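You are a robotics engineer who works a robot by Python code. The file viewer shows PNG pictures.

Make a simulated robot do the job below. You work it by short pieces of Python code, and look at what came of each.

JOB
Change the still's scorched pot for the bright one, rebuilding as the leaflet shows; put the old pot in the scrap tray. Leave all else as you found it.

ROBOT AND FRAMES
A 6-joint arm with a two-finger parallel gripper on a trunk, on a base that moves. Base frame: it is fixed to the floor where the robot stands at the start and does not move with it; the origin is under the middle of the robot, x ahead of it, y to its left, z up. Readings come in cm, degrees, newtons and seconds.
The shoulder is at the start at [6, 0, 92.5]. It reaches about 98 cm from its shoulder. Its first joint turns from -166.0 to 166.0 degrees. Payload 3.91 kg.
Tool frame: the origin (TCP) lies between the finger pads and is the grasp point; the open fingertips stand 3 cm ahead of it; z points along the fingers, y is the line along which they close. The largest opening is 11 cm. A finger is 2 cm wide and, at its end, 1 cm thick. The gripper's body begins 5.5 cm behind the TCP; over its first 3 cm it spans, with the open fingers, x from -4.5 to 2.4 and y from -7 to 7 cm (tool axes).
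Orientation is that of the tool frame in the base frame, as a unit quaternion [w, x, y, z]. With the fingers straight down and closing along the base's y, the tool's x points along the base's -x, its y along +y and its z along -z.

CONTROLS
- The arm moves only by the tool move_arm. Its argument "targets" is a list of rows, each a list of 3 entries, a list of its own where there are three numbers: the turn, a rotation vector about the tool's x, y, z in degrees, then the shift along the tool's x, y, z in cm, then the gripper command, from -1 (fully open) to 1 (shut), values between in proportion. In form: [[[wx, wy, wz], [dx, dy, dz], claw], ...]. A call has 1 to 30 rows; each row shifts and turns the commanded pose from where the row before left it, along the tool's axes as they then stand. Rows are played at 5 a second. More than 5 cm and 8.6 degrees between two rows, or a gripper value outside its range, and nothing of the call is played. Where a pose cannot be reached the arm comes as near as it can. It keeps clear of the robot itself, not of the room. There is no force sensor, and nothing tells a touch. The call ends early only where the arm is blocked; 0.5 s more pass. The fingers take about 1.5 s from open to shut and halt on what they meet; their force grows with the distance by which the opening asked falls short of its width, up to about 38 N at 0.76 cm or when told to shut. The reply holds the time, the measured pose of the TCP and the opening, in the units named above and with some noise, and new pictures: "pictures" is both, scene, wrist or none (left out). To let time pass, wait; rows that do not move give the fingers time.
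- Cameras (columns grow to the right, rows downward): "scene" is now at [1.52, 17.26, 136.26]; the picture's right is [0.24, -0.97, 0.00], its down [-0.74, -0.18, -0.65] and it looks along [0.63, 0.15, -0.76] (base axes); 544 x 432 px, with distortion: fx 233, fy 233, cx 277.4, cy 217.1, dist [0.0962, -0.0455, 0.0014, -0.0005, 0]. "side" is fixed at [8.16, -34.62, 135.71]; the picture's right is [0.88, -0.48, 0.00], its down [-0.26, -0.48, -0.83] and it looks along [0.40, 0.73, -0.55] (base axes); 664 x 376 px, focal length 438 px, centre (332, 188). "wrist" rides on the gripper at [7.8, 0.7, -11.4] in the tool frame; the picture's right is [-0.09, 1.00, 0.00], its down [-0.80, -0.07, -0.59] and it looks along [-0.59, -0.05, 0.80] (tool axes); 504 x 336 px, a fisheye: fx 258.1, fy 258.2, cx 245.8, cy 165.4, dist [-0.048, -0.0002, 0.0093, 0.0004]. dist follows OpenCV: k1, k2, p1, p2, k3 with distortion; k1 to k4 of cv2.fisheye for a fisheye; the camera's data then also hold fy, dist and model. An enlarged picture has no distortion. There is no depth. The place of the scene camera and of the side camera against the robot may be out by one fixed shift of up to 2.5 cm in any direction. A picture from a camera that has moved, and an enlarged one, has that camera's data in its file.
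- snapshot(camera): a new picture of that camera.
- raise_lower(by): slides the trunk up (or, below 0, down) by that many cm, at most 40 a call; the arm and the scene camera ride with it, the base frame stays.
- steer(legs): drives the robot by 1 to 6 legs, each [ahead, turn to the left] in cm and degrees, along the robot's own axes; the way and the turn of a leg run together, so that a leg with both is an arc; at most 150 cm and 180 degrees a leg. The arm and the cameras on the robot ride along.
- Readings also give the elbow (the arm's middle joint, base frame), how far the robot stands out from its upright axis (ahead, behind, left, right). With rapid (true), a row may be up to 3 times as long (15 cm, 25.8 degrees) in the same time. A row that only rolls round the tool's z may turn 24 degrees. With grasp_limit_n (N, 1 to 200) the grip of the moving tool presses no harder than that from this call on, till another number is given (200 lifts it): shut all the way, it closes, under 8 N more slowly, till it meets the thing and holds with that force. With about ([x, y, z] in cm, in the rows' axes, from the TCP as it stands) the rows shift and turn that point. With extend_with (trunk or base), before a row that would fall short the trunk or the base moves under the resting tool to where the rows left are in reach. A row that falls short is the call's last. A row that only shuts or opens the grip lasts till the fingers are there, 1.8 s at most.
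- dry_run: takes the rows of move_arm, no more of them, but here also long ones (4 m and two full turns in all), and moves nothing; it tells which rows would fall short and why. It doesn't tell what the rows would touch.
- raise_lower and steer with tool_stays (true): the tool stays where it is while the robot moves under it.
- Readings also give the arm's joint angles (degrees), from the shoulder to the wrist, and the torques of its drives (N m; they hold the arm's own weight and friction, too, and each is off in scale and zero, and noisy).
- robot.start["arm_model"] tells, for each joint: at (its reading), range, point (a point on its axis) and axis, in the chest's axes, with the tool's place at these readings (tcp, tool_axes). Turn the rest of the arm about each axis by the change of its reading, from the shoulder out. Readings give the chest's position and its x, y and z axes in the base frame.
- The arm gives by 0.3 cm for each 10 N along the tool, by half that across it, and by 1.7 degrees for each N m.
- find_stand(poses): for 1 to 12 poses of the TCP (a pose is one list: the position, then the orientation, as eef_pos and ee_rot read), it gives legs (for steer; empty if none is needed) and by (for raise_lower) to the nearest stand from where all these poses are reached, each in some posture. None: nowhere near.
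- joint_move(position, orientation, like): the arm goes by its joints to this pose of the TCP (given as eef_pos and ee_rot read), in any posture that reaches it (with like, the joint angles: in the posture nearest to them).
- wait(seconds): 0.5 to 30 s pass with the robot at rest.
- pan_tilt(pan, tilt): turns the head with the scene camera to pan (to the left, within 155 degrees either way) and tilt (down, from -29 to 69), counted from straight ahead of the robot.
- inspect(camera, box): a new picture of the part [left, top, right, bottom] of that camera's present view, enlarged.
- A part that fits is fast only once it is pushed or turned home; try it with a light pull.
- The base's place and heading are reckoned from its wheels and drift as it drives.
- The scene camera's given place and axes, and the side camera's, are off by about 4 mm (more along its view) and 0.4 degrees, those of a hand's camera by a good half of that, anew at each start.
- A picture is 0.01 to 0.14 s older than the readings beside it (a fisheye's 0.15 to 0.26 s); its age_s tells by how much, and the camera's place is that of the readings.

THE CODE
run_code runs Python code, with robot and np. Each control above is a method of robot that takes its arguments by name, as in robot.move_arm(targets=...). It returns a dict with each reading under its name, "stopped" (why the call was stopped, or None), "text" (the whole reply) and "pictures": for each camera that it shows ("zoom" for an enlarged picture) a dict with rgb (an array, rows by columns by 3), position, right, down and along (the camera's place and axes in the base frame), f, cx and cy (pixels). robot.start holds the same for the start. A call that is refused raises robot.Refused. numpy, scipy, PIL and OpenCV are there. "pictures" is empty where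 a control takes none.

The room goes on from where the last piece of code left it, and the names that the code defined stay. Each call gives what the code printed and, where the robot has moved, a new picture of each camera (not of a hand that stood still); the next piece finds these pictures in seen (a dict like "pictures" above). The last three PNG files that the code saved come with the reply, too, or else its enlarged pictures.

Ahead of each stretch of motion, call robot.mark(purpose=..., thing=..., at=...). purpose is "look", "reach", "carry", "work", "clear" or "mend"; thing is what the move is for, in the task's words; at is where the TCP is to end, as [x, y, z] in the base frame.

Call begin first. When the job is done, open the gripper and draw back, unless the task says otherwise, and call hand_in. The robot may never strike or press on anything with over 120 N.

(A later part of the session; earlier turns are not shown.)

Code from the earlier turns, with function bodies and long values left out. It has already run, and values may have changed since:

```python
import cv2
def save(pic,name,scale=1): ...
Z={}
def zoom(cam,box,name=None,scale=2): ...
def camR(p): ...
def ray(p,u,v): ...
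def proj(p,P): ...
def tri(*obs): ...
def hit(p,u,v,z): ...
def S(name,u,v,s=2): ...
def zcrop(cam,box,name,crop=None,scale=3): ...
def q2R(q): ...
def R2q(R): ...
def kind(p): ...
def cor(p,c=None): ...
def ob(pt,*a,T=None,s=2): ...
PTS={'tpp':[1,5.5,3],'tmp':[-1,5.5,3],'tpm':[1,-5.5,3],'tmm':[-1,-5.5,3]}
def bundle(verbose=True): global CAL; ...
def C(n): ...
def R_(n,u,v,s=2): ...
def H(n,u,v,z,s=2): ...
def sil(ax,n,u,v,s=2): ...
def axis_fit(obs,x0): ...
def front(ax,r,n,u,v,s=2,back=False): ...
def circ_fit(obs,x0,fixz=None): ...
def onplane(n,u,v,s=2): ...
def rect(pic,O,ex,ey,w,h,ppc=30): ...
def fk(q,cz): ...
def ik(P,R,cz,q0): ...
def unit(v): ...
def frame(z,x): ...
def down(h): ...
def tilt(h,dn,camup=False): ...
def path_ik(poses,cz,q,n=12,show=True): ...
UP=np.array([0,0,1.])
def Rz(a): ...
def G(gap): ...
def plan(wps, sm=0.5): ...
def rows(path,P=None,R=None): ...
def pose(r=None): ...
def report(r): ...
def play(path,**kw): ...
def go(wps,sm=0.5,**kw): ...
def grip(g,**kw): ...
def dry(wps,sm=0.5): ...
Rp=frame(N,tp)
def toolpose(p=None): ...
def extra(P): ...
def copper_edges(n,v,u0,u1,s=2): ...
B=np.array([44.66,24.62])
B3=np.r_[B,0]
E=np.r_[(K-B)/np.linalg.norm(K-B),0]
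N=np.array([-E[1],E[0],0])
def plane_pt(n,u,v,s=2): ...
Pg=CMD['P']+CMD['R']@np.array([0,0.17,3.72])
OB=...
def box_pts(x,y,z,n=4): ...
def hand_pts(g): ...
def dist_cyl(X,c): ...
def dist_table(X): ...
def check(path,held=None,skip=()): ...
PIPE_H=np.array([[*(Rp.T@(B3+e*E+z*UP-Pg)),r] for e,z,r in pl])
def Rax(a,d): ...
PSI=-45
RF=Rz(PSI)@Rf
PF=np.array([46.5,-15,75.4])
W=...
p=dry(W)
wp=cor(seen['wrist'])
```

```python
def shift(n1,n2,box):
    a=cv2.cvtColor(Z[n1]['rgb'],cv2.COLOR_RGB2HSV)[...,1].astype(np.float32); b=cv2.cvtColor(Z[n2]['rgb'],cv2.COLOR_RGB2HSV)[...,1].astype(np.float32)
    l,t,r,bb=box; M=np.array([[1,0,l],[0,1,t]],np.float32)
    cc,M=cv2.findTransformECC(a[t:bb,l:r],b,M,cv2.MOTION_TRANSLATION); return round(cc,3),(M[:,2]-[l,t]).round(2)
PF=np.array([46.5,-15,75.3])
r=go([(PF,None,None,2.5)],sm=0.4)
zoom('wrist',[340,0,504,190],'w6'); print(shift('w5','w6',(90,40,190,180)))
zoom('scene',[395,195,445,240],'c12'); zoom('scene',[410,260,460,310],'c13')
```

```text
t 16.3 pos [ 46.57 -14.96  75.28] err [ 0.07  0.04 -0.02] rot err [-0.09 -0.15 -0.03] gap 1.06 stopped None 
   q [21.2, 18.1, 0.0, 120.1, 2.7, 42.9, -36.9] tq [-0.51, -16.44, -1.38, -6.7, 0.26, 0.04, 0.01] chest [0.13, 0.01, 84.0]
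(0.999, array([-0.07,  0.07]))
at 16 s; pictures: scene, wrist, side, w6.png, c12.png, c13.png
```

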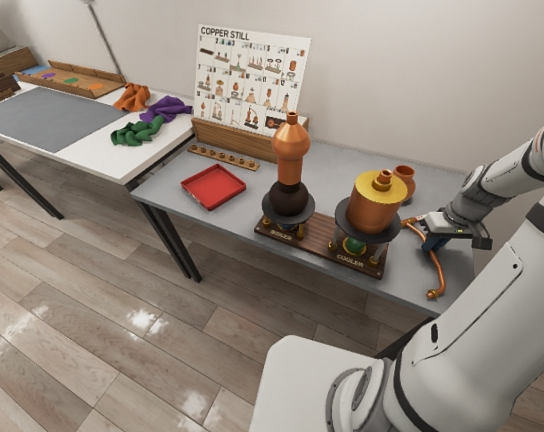

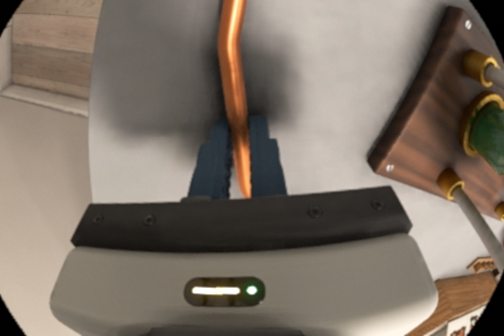

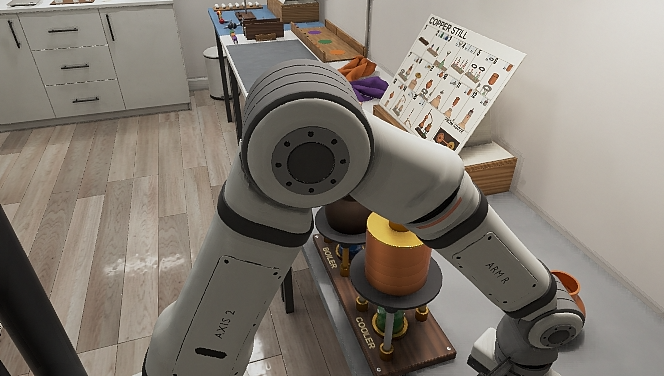

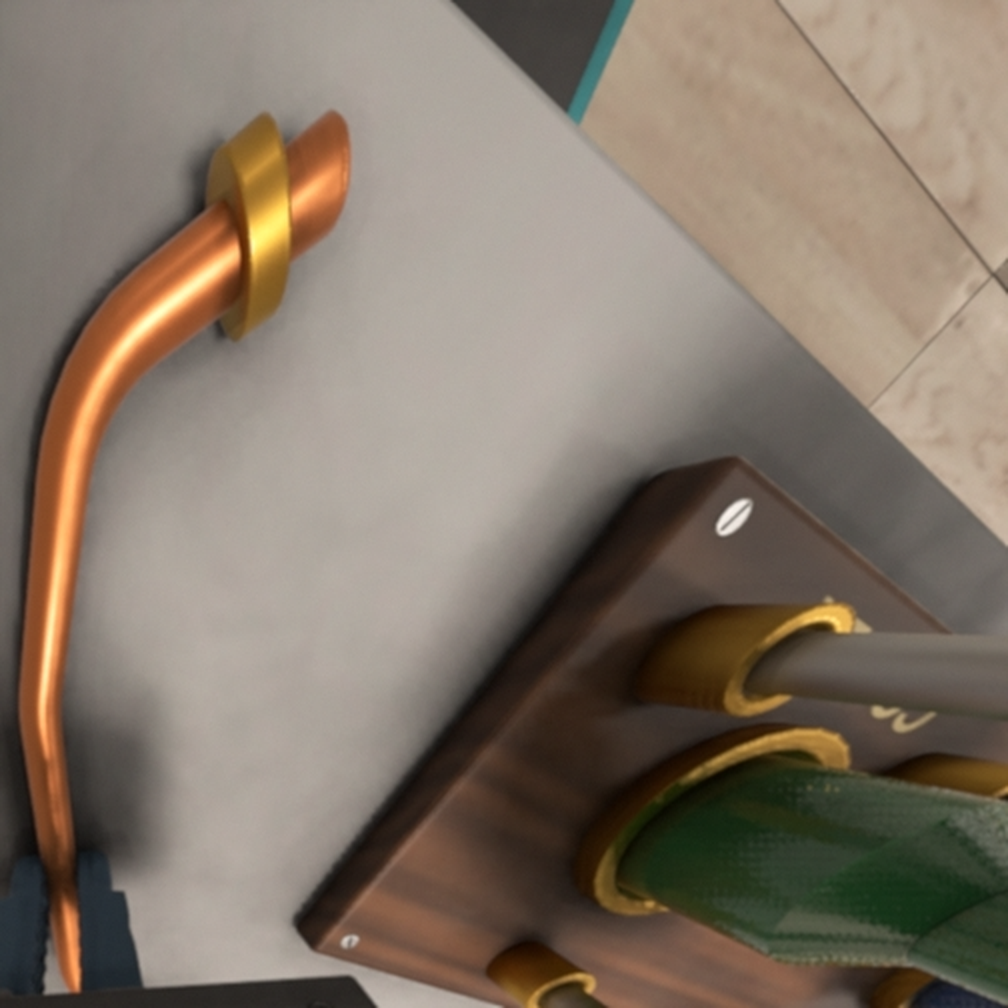

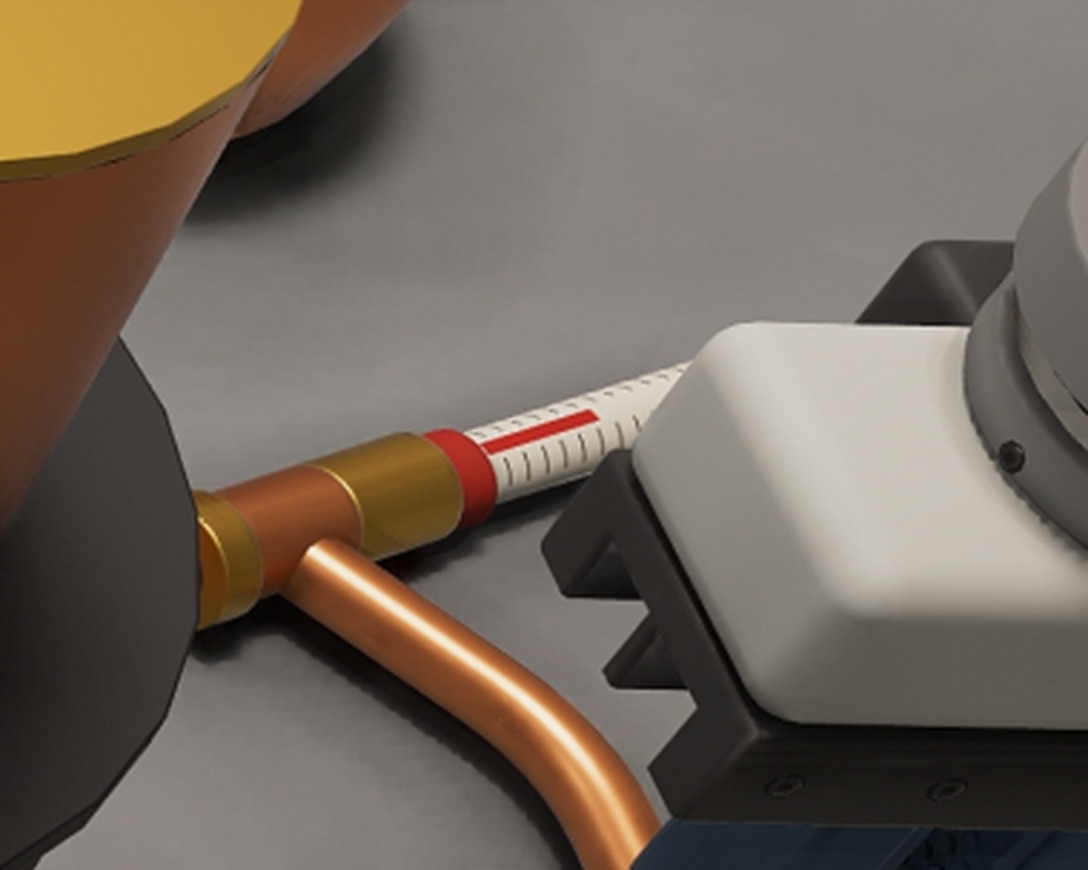

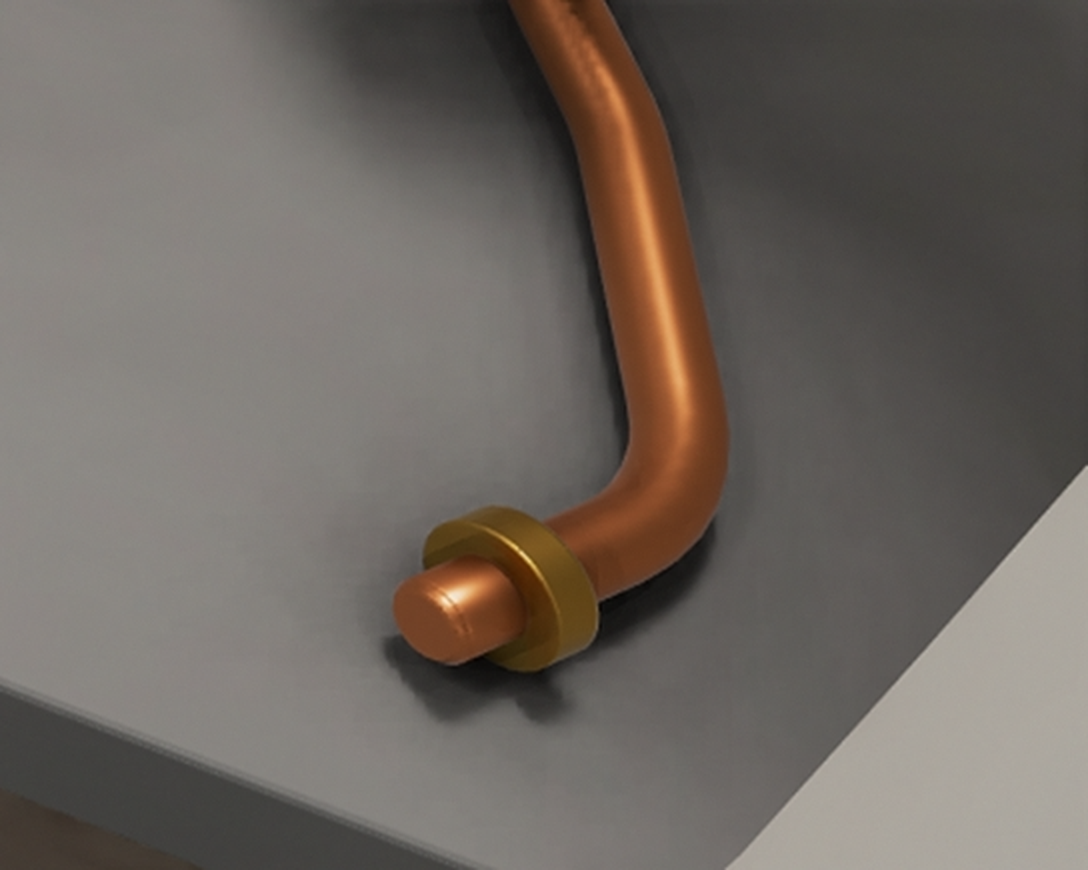

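```python
PF=np.array([46.5,-15,75.15])
r=go([(PF,None,None,1.5)],sm=0.2)
zoom('wrist',[340,0,504,190],'w7'); print(shift('w5','w7',(90,40,190,180)))
robot.mark(purpose='clear',thing='pipe with thermometer',at=PF.round(1).tolist())
r=go([(PF,None,G(1.6),5),(PF,None,G(3),5)],sm=0.4)
zoom('wrist',[340,0,504,190],'w8'); print(shift('w5','w8',(90,40,190,180)))
zoom('scene',[395,195,445,240],'c14'); zoom('wrist',[150,0,350,220],'w_pipe2')
```

```text
t 16.8 pos [ 46.56 -14.96  75.27] err [0.06 0.04 0.12] rot err [-0.09 -0.15 -0.03] gap 1.06 stopped None 
   q [21.2, 18.2, 0.0, 120.1, 2.8, 42.9, -37.0] tq [-0.42, -13.47, -1.42, -6.12, 0.3, -0.02, -0.03] chest [0.11, 0.01, 84.0]
(0.998, array([ 0.23, -0.85]))
t 18.4 pos [ 46.57 -14.99  75.13] err [ 0.07  0.01 -0.02] rot err [ 0.12 -0.01 -0.14] gap 2.99 stopped None 
   q [21.3, 18.4, 0.0, 120.0, 3.1, 42.8, -37.3] tq [-0.79, -15.11, -1.5, -7.03, 0.21, 0.11, -0.02] chest [0.12, 0.01, 84.0]
(0.97, array([ 0.2, -5.3]))
at 18 s; pictures: scene, wrist, side, w8.png, c14.png, w_pipe2.png
```

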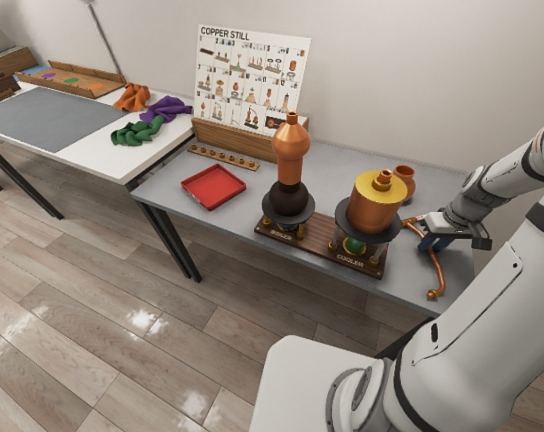

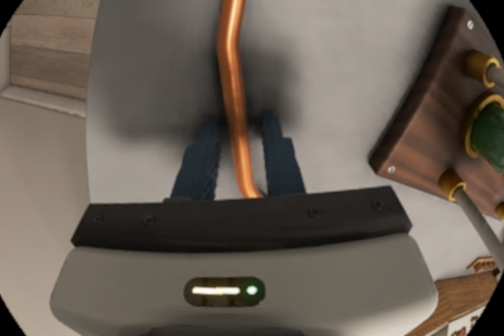

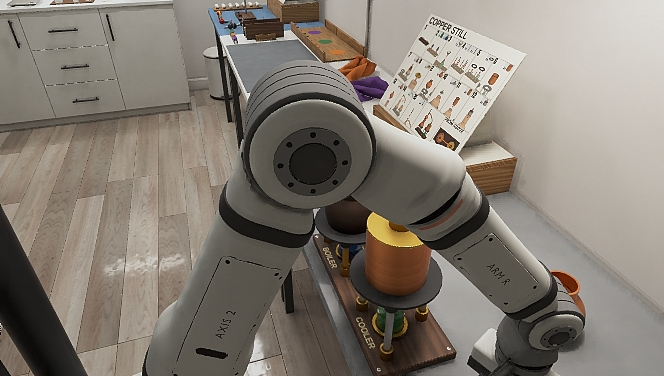

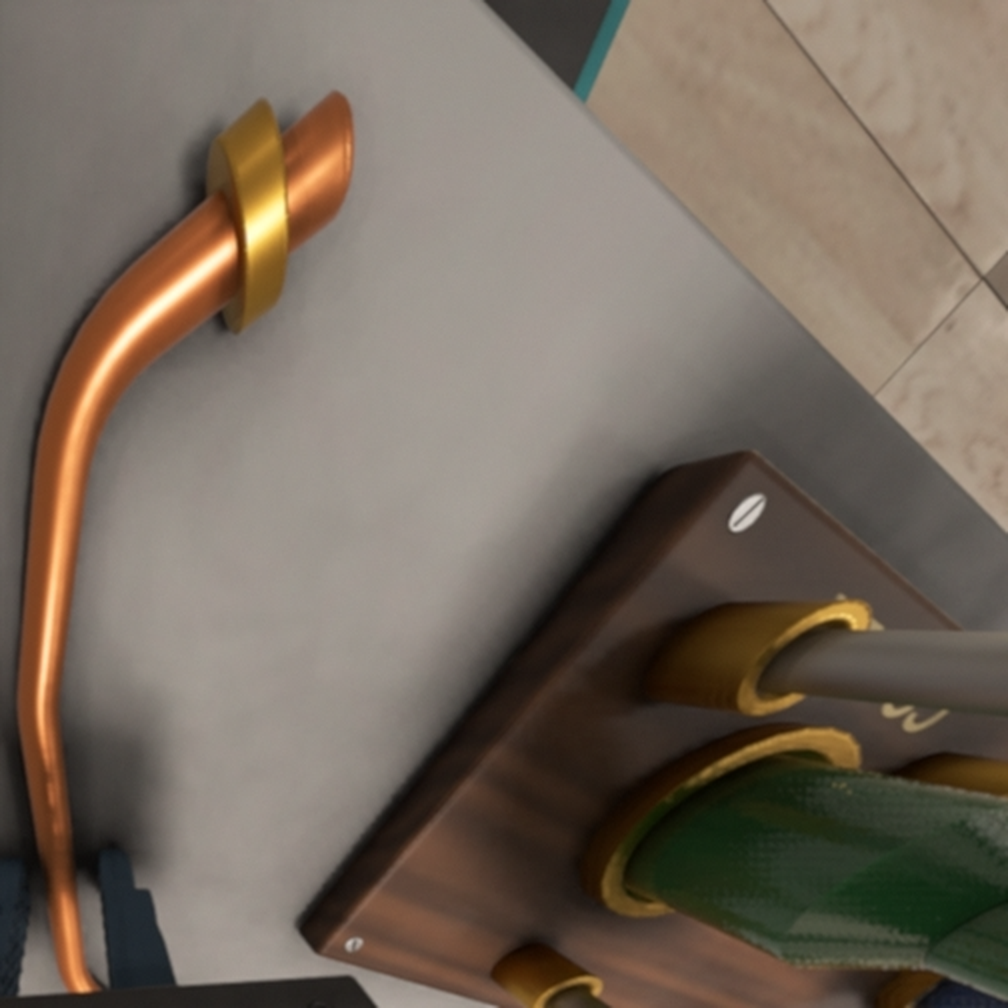

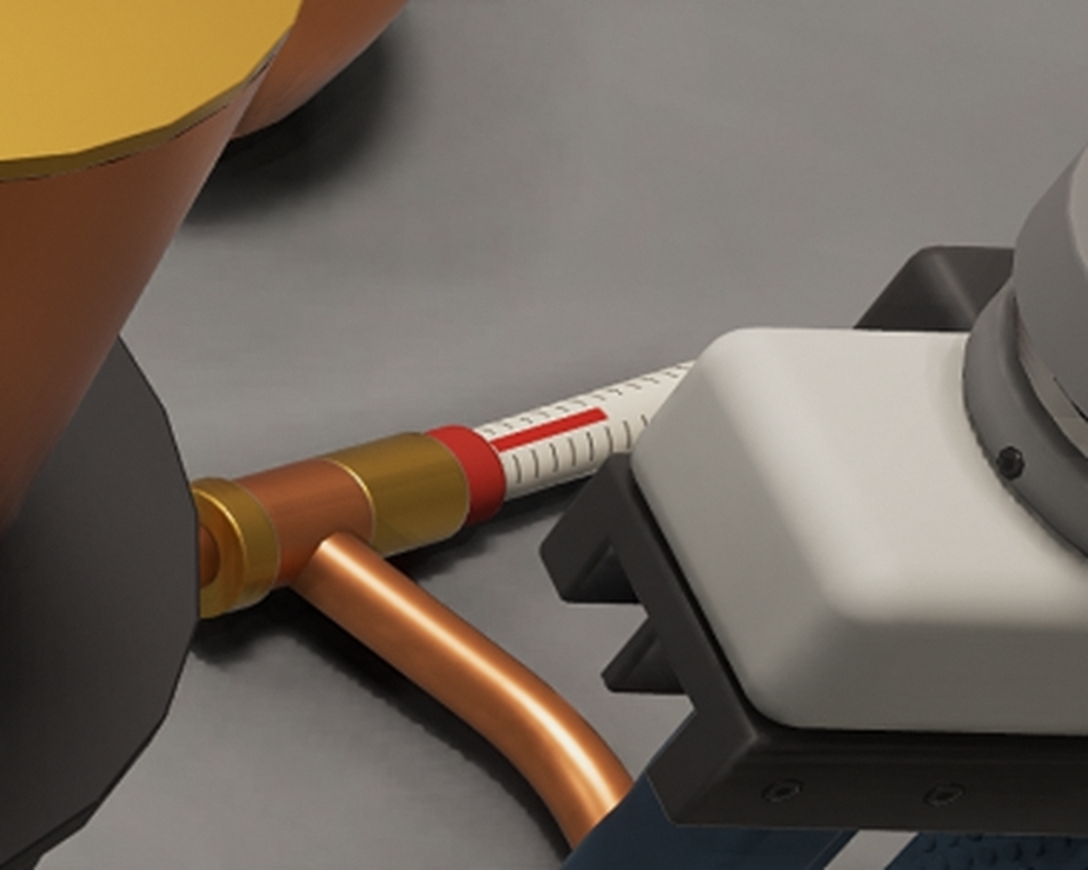

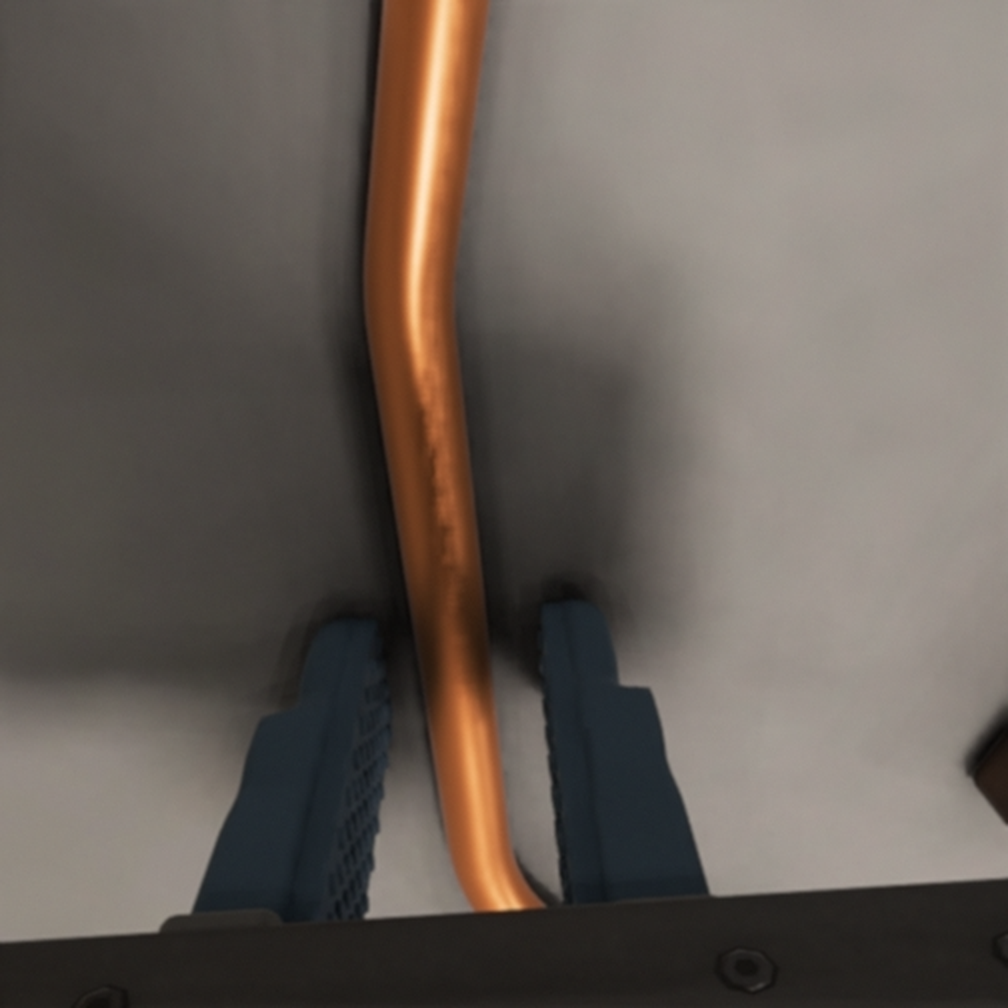

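```python
OB['pipe']=[(np.array(x[:2]),1.1,72,74.3) for x in (PIPE_H[:,:3]@RF.T+PF)]
Rc=tilt(-10.7,10); zc=Rc[:,2]
Pc=B3+96*UP-1.0*zc
W=[(PF+4*UP,None,None,12),([47,-12,100],Rz(-25)@down(-10),G(6),22),([45,2,109],Rz(0)@tilt(-10,75),G(8),22),([39,17,108],tilt(-10.7,50),None,22),([34.5,25,101],tilt(-10.7,22),None,20),(Pc-7*zc,Rc,None,14)]
p=dry(W); check(p,skip=('pipe',))
```

```text
24 rows: every row is in reach
 min [-70. -19.  99. -90.  43. -37.] max [ 21.  18. 136.   3.  78. 133.] maxstep [11.  5.  5. 11.  5. 15.]
 clear<5: {('hand', 'table'): (0.3, 0), ('hand', 'col'): (-0.1, 18)}
at 18 s; pictures: scene, wrist, side
```

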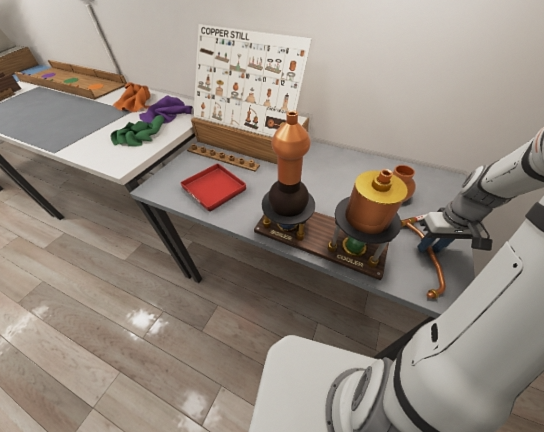

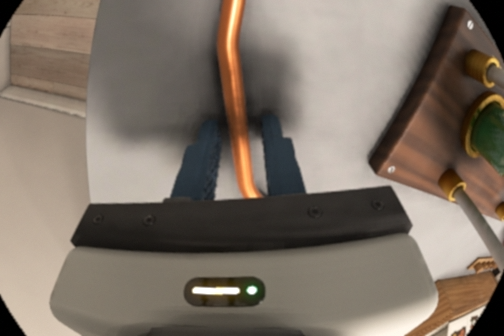

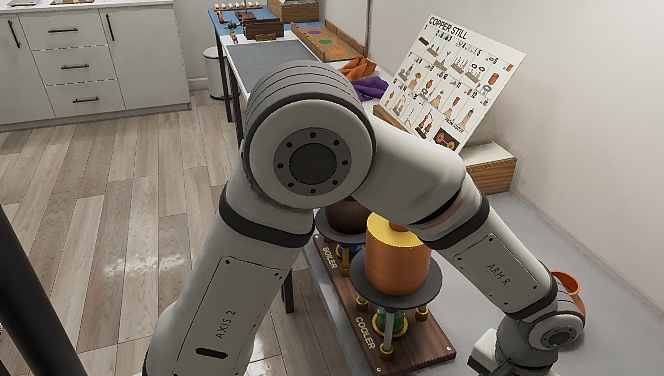

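```python
W=[(PF+4*UP,None,None,12),([46,-12,99],Rz(-25)@down(-10),None,22),([41,1,108],tilt(-10,80),None,22),([34,15,105],tilt(-10.7,62),G(4),22),([31.5,25,100],tilt(-10.7,30),G(7.5),20),(Pc-8*zc,Rc,G(8),14)]
p=dry(W); check(p,skip=('pipe',))
```

```text
26 rows: every row is in reach
 min [-73. -23. 103. -88.  43. -37.] max [ 21.  18. 136.   3.  80. 133.] maxstep [11.  4.  4. 10.  4. 13.]
 clear<5: {('hand', 'table'): (0.3, 0), ('hand', 'cooler'): (4.1, 12), ('hand', 'col'): (3.0, 25)}
at 18 s; pictures: scene, wrist, side
```

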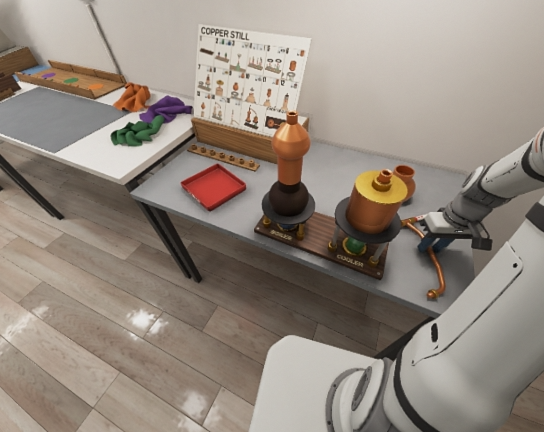

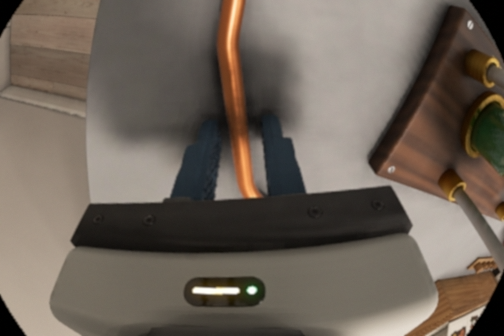

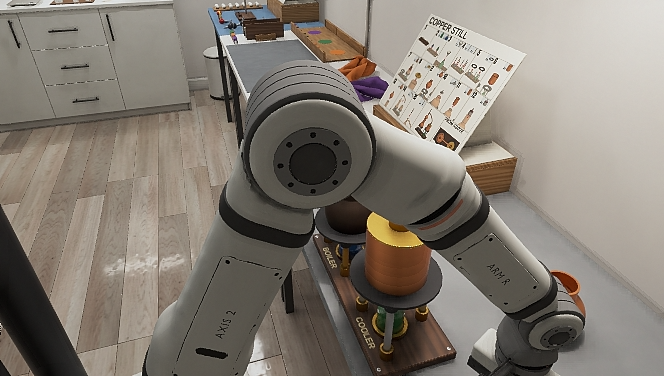

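```python
W2=W+[(Pc,Rc,None,10)]
p=dry(W2); check(p,skip=('pipe',))
robot.mark(purpose='reach',thing='column with basket and head',at=Pc.round(1).tolist())
r=play(p)
zoom('wrist',[130,0,370,200],'w_col0')
zoom('side',[290,110,420,250],'s_col0')
```

```text
30 rows: every row is in reach
 min [-73. -23. 103. -99.  43. -37.] max [ 21.  18. 136.   3.  80. 136.] maxstep [11.  4.  4. 10.  4. 14.]
 clear<5: {('hand', 'table'): (0.3, 0), ('hand', 'cooler'): (4.0, 12), ('hand', 'col'): (1.1, 27), ('hand', 'pot'): (3.0, 28)}
t 24.8 pos [43.58 24.86 96.21] err [-0.11  0.06  0.04] rot err [-0.03  0.19 -0.12] gap 7.94 stopped None 
   q [-58.1, 2.2, 0.0, 133.8, -98.1, 68.1, 135.6] tq [-0.71, -9.57, -1.44, -7.6, -0.55, 0.91, 0.0] chest [0.12, 0.02, 84.0]
at 25 s; pictures: scene, wrist, side, w_col0.png, s_col0.png
```

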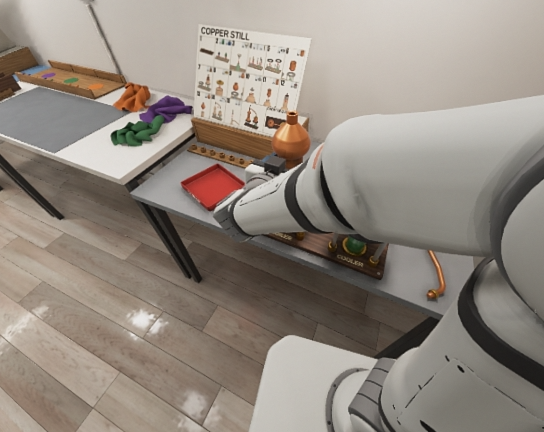

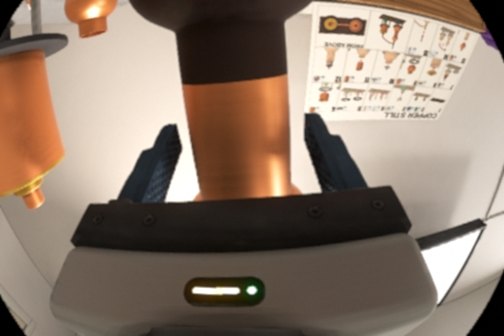

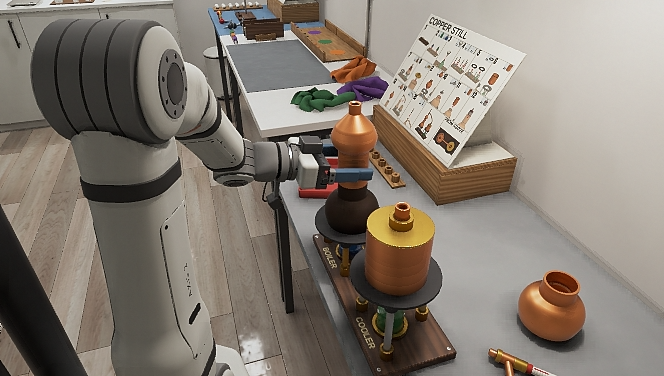

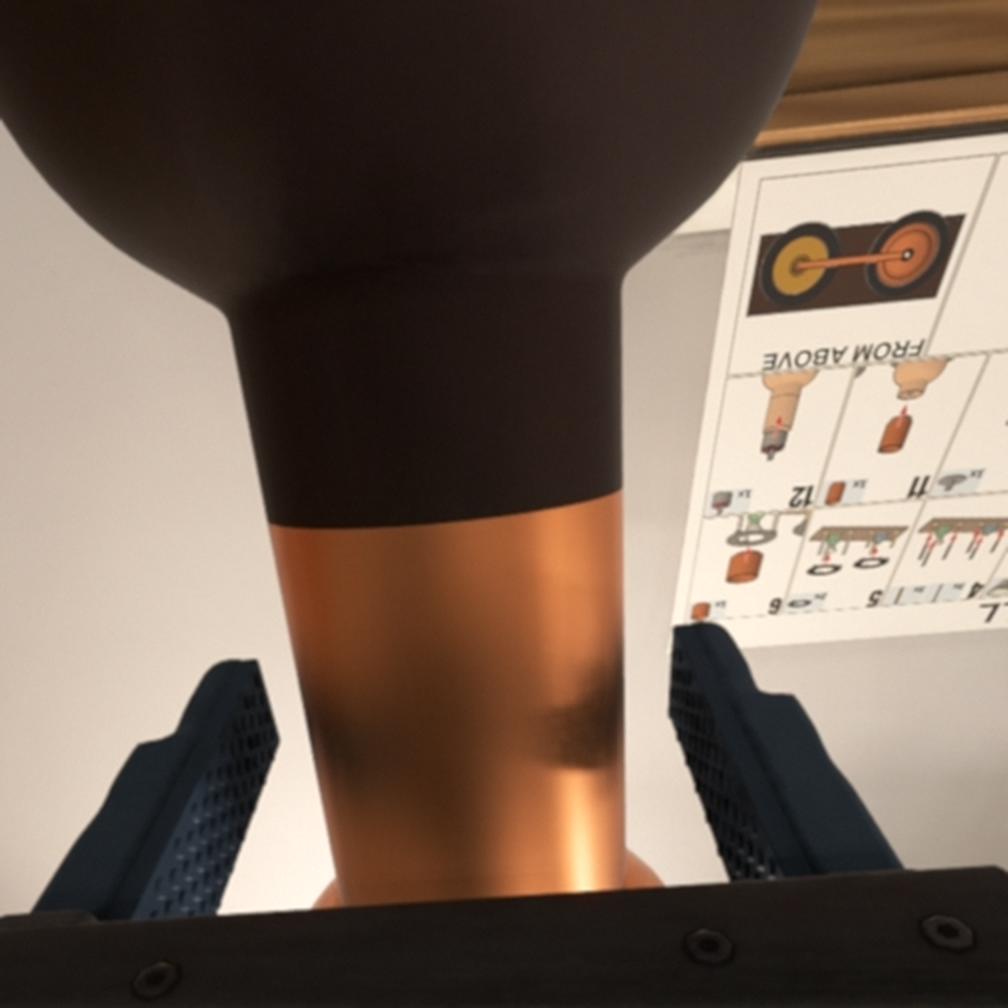

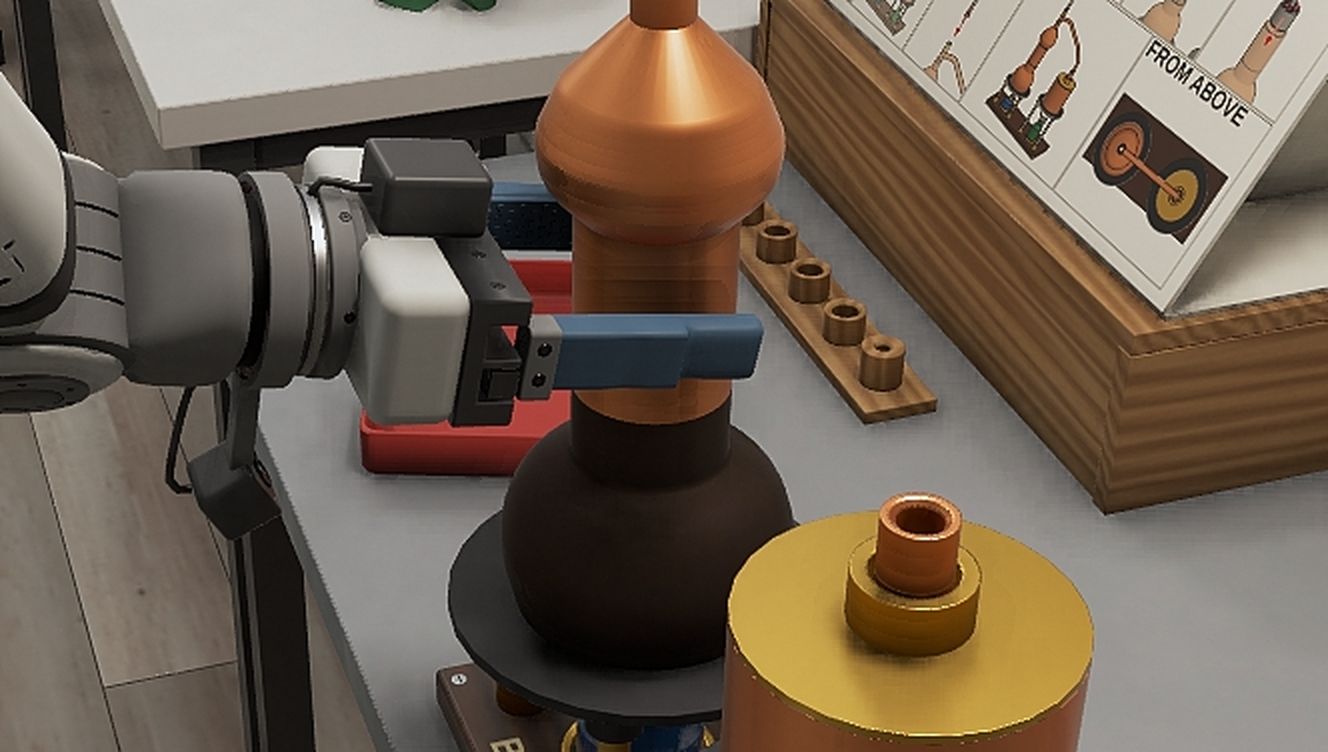

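```python
def toolcam(n):
    p=Z[n]; T=toolpose(p); q=C(n); q=dict(q)
    q['position']=T[1].T@(q['position']-T[0]); q['right'],q['down'],q['along']=camR(q)@T[1]; return q
def cyl_in_tool(n,L,Rr,rad,s=2):
    q=toolcam(n); o=q['position']
    nl=unit(np.cross(ray(q,L[0][0]/s,L[0][1]/s)[1],ray(q,L[1][0]/s,L[1][1]/s)[1])); nr=unit(np.cross(ray(q,Rr[0][0]/s,Rr[0][1]/s)[1],ray(q,Rr[1][0]/s,Rr[1][1]/s)[1]))
    ax=unit(np.cross(nl,nr)); nl*=np.sign(nl[1]); nr*=-np.sign(nr[1])
    X=np.linalg.solve(np.array([nl,nr,[1,0,0]]),[nl@o+rad,nr@o+rad,0]); return X.round(2),(ax*np.sign(ax[0])).round(3)
def edge(n,v,u0,u1,s=2):
    e=copper_edges(n,v,u0,u1,s); return (max(e,key=lambda x:x[1])[0],v)
L=[edge('w_col0',360,220,270),edge('w_col0',850,310,350)]; Rr=[edge('w_col0',330,600,645),edge('w_col0',820,605,645)]
print(L,Rr,cyl_in_tool('w_col0',L,Rr,2.82))
q=toolcam('w_col0'); print((proj(q,[[.94,4.15,2.95],[.94,-4.15,2.95]])*2).round())
```

```text
[(237, 360), (331, 850)] [(621, 330), (625, 820)] (array([0.  , 0.03, 1.18]), array([0.983, 0.003, 0.182]))
[[679. 625.]
 [253. 659.]]
at 25 s; pictures: none, as the robot has not moved
```

```python
r=play([(Pc,Rc,G(6.6)),(Pc,Rc,G(6.0)),(Pc,Rc,G(5.5)),(Pc,Rc,G(4.6)),(Pc,Rc,G(4.5))])
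COL_CMD=(Pc.copy(),Rc.copy())
zoom('wrist',[130,0,370,200],'w_col1')
robot.mark(purpose='work',thing='column with basket and head',at=(Pc+3*UP).round(1).tolist())
r=go([(Pc+3*UP,None,None,2.5)],sm=0.4)
zoom('wrist',[130,0,370,200],'w_col2')
zoom('side',[290,90,420,230],'s_col2')
```

```text
t 27.0 pos [43.66 24.95 96.29] err [-0.03  0.15  0.12] rot err [ 0.01 -0.14 -0.21] gap 5.61 stopped None 
   q [-58.0, 2.3, 0.0, 134.0, -98.6, 68.3, 136.1] tq [-0.76, -9.53, -1.39, -7.34, -0.41, 0.77, 0.03] chest [0.11, 0.01, 84.0]
t 29.0 pos [43.71 24.86 99.14] err [ 0.02  0.06 -0.03] rot err [ 0.04  0.02 -0.05] gap 5.61 stopped None 
   q [-58.1, -0.8, 0.0, 131.7, -96.3, 67.6, 130.3] tq [-0.32, -10.84, -1.46, -9.23, -0.93, 1.14, -0.07] chest [0.13, 0.02, 83.99]
at 29 s; pictures: scene, wrist, side, w_col1.png, w_col2.png, s_col2.png
```

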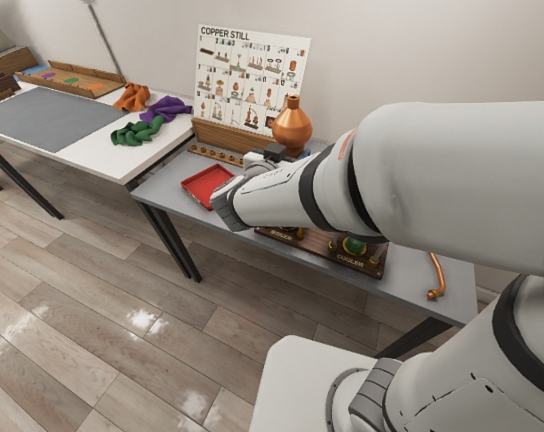

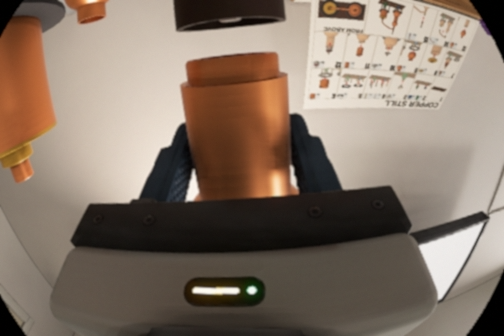

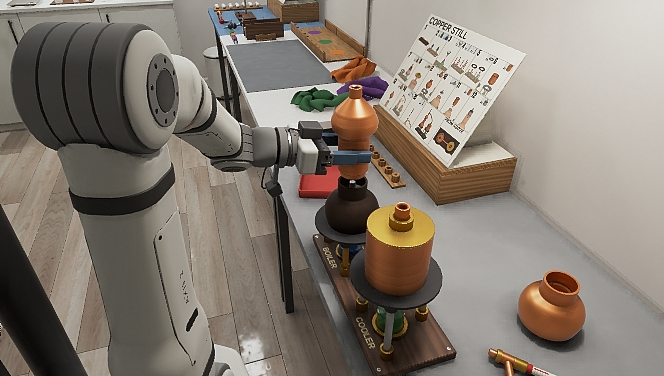

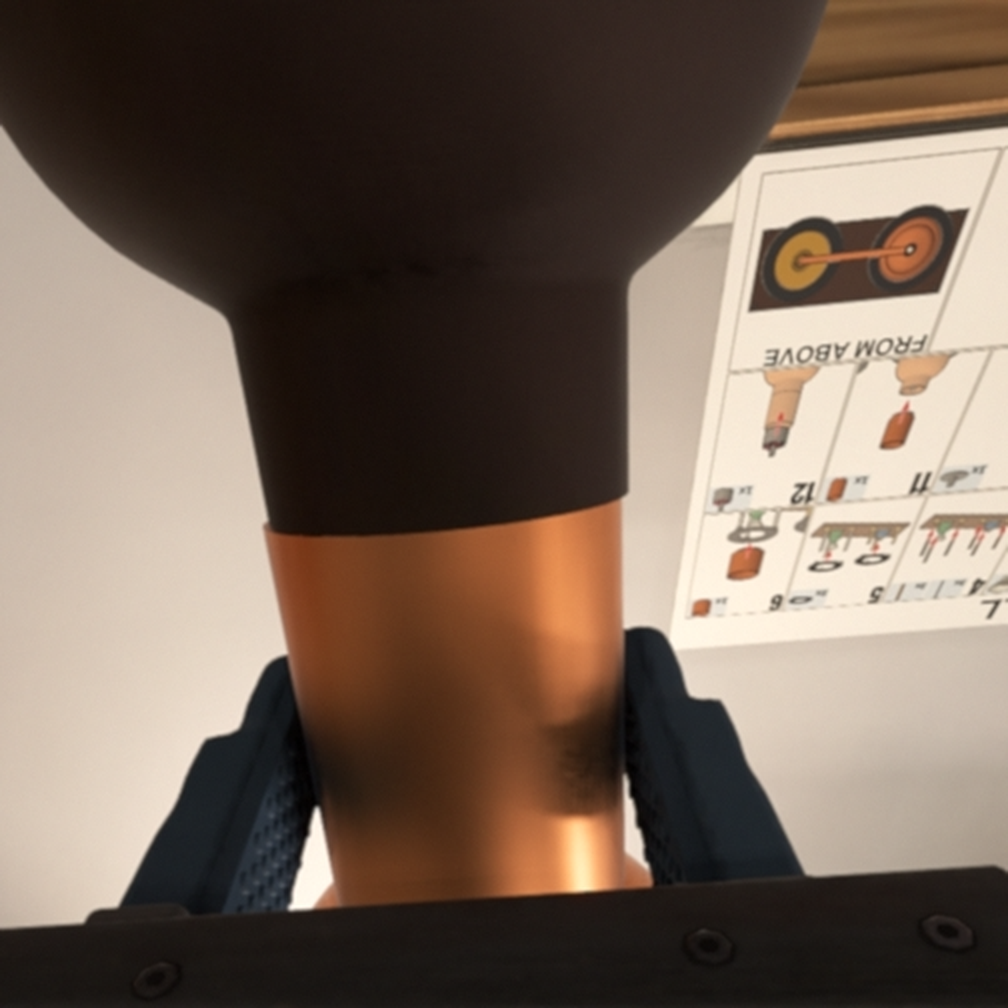

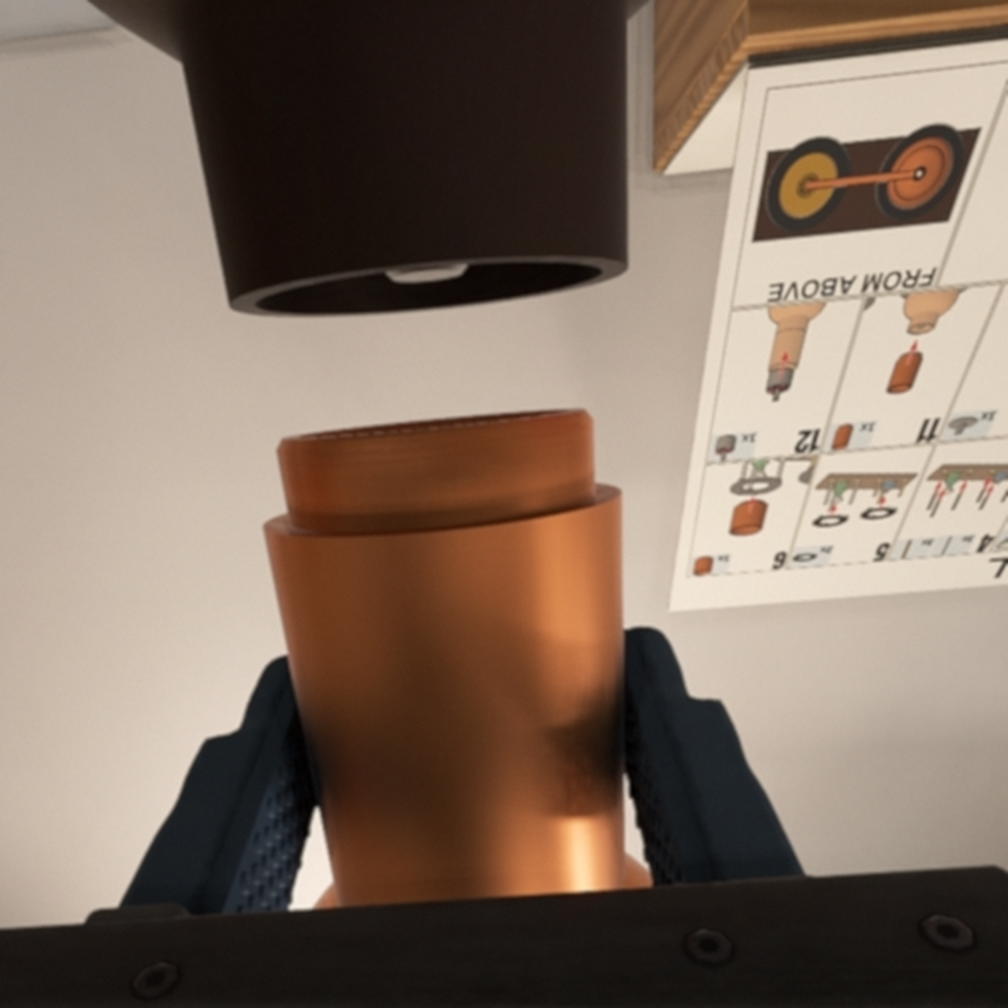

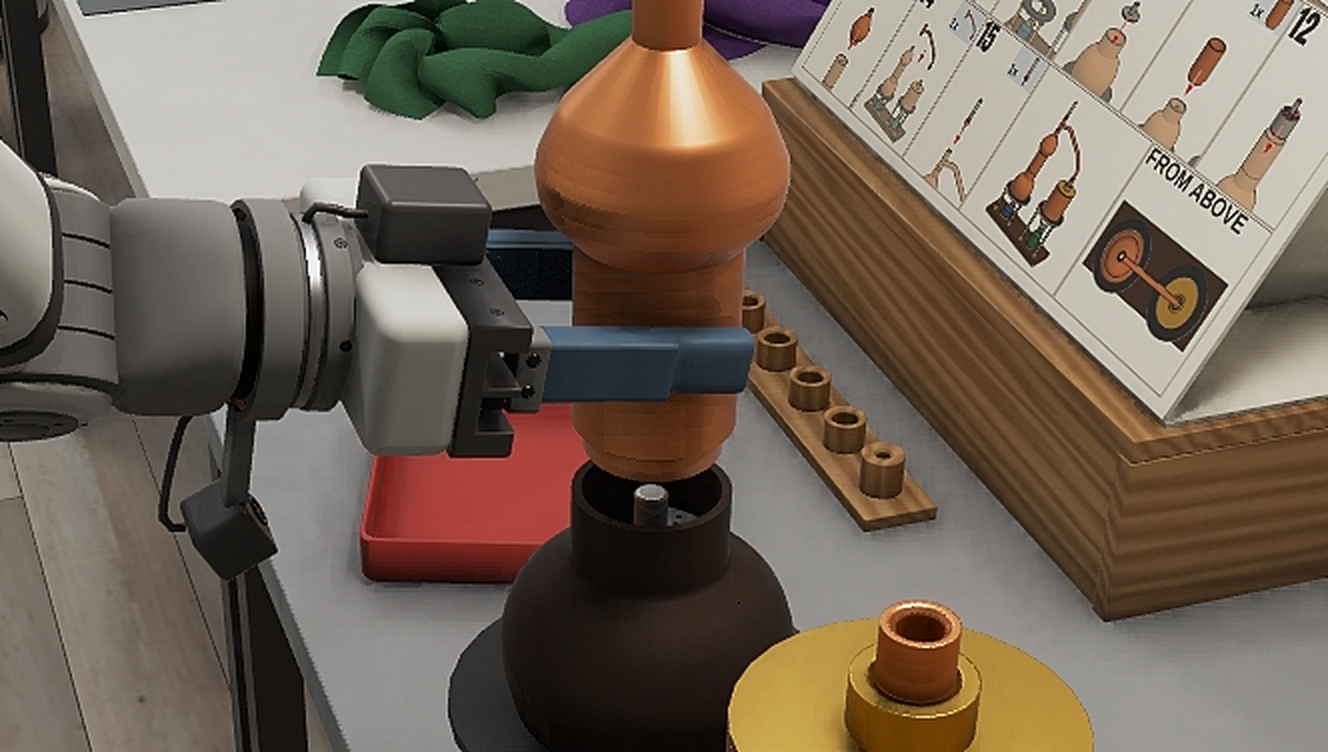

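```python
TZ=72.15
def ring_pts(prof,ctr): return np.array([[ctr[0]+r*np.cos(a),ctr[1]+r*np.sin(a),z] for r,z in prof for a in np.arange(0,6.28,.52)])
X=ring_pts([(2.45,90.78),(2.85,92),(2.85,96),(2.85,99),(4.15,101.5),(1.1,107.6)],B); COL_H=np.c_[(X-Pc)@Rc,np.zeros(len(X))]
colOB=OB.pop('col')
CP=np.array([45.6,41.5]); Pcp=Pc+np.r_[CP-B,TZ-90.78]
W=[(Pc+[0.2,3,3.6],None,None,10),([44.3,37,98.5],None,None,16),([Pcp[0],Pcp[1],92],None,None,16),(Pcp+2*UP,None,None,14),(Pcp+0.1*UP,None,None,3)]
p=dry(W,sm=0.7); check(p,COL_H)
robot.mark(purpose='carry',thing='column with basket and head',at=Pcp.round(1).tolist())
r=play(p)
zoom('wrist',[130,0,370,200],'w_col3'); print(shift('w_col2','w_col3',(120,190,330,290)))
zoom('side',[270,110,400,230],'s_col3')
```

```text
19 rows: every row is in reach
 min [-67.  -1. 111. -96.  68. 128.] max [-58.  40. 132. -91.  76. 152.] maxstep [2. 4. 4. 1. 1. 3.]
 clear<5: {('held', 'pot'): (1.8, 0), ('held', 'table'): (0.1, 18), ('hand', 'table'): (4.0, 18)}
t 33.2 pos [44.53 41.69 77.6 ] err [-0.1   0.01 -0.04] rot err [ 0.04  0.02 -0.05] gap 5.61 stopped None 
   q [-67.6, 40.1, 0.0, 112.2, -95.6, 75.8, 151.9] tq [-0.72, -23.26, -1.48, -6.45, -0.6, 1.57, -0.01] chest [0.13, 0.03, 83.99]
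(0.76, array([-0.  , -1.02]))
at 33 s; pictures: scene, wrist, side, w_col3.png, s_col3.png
```

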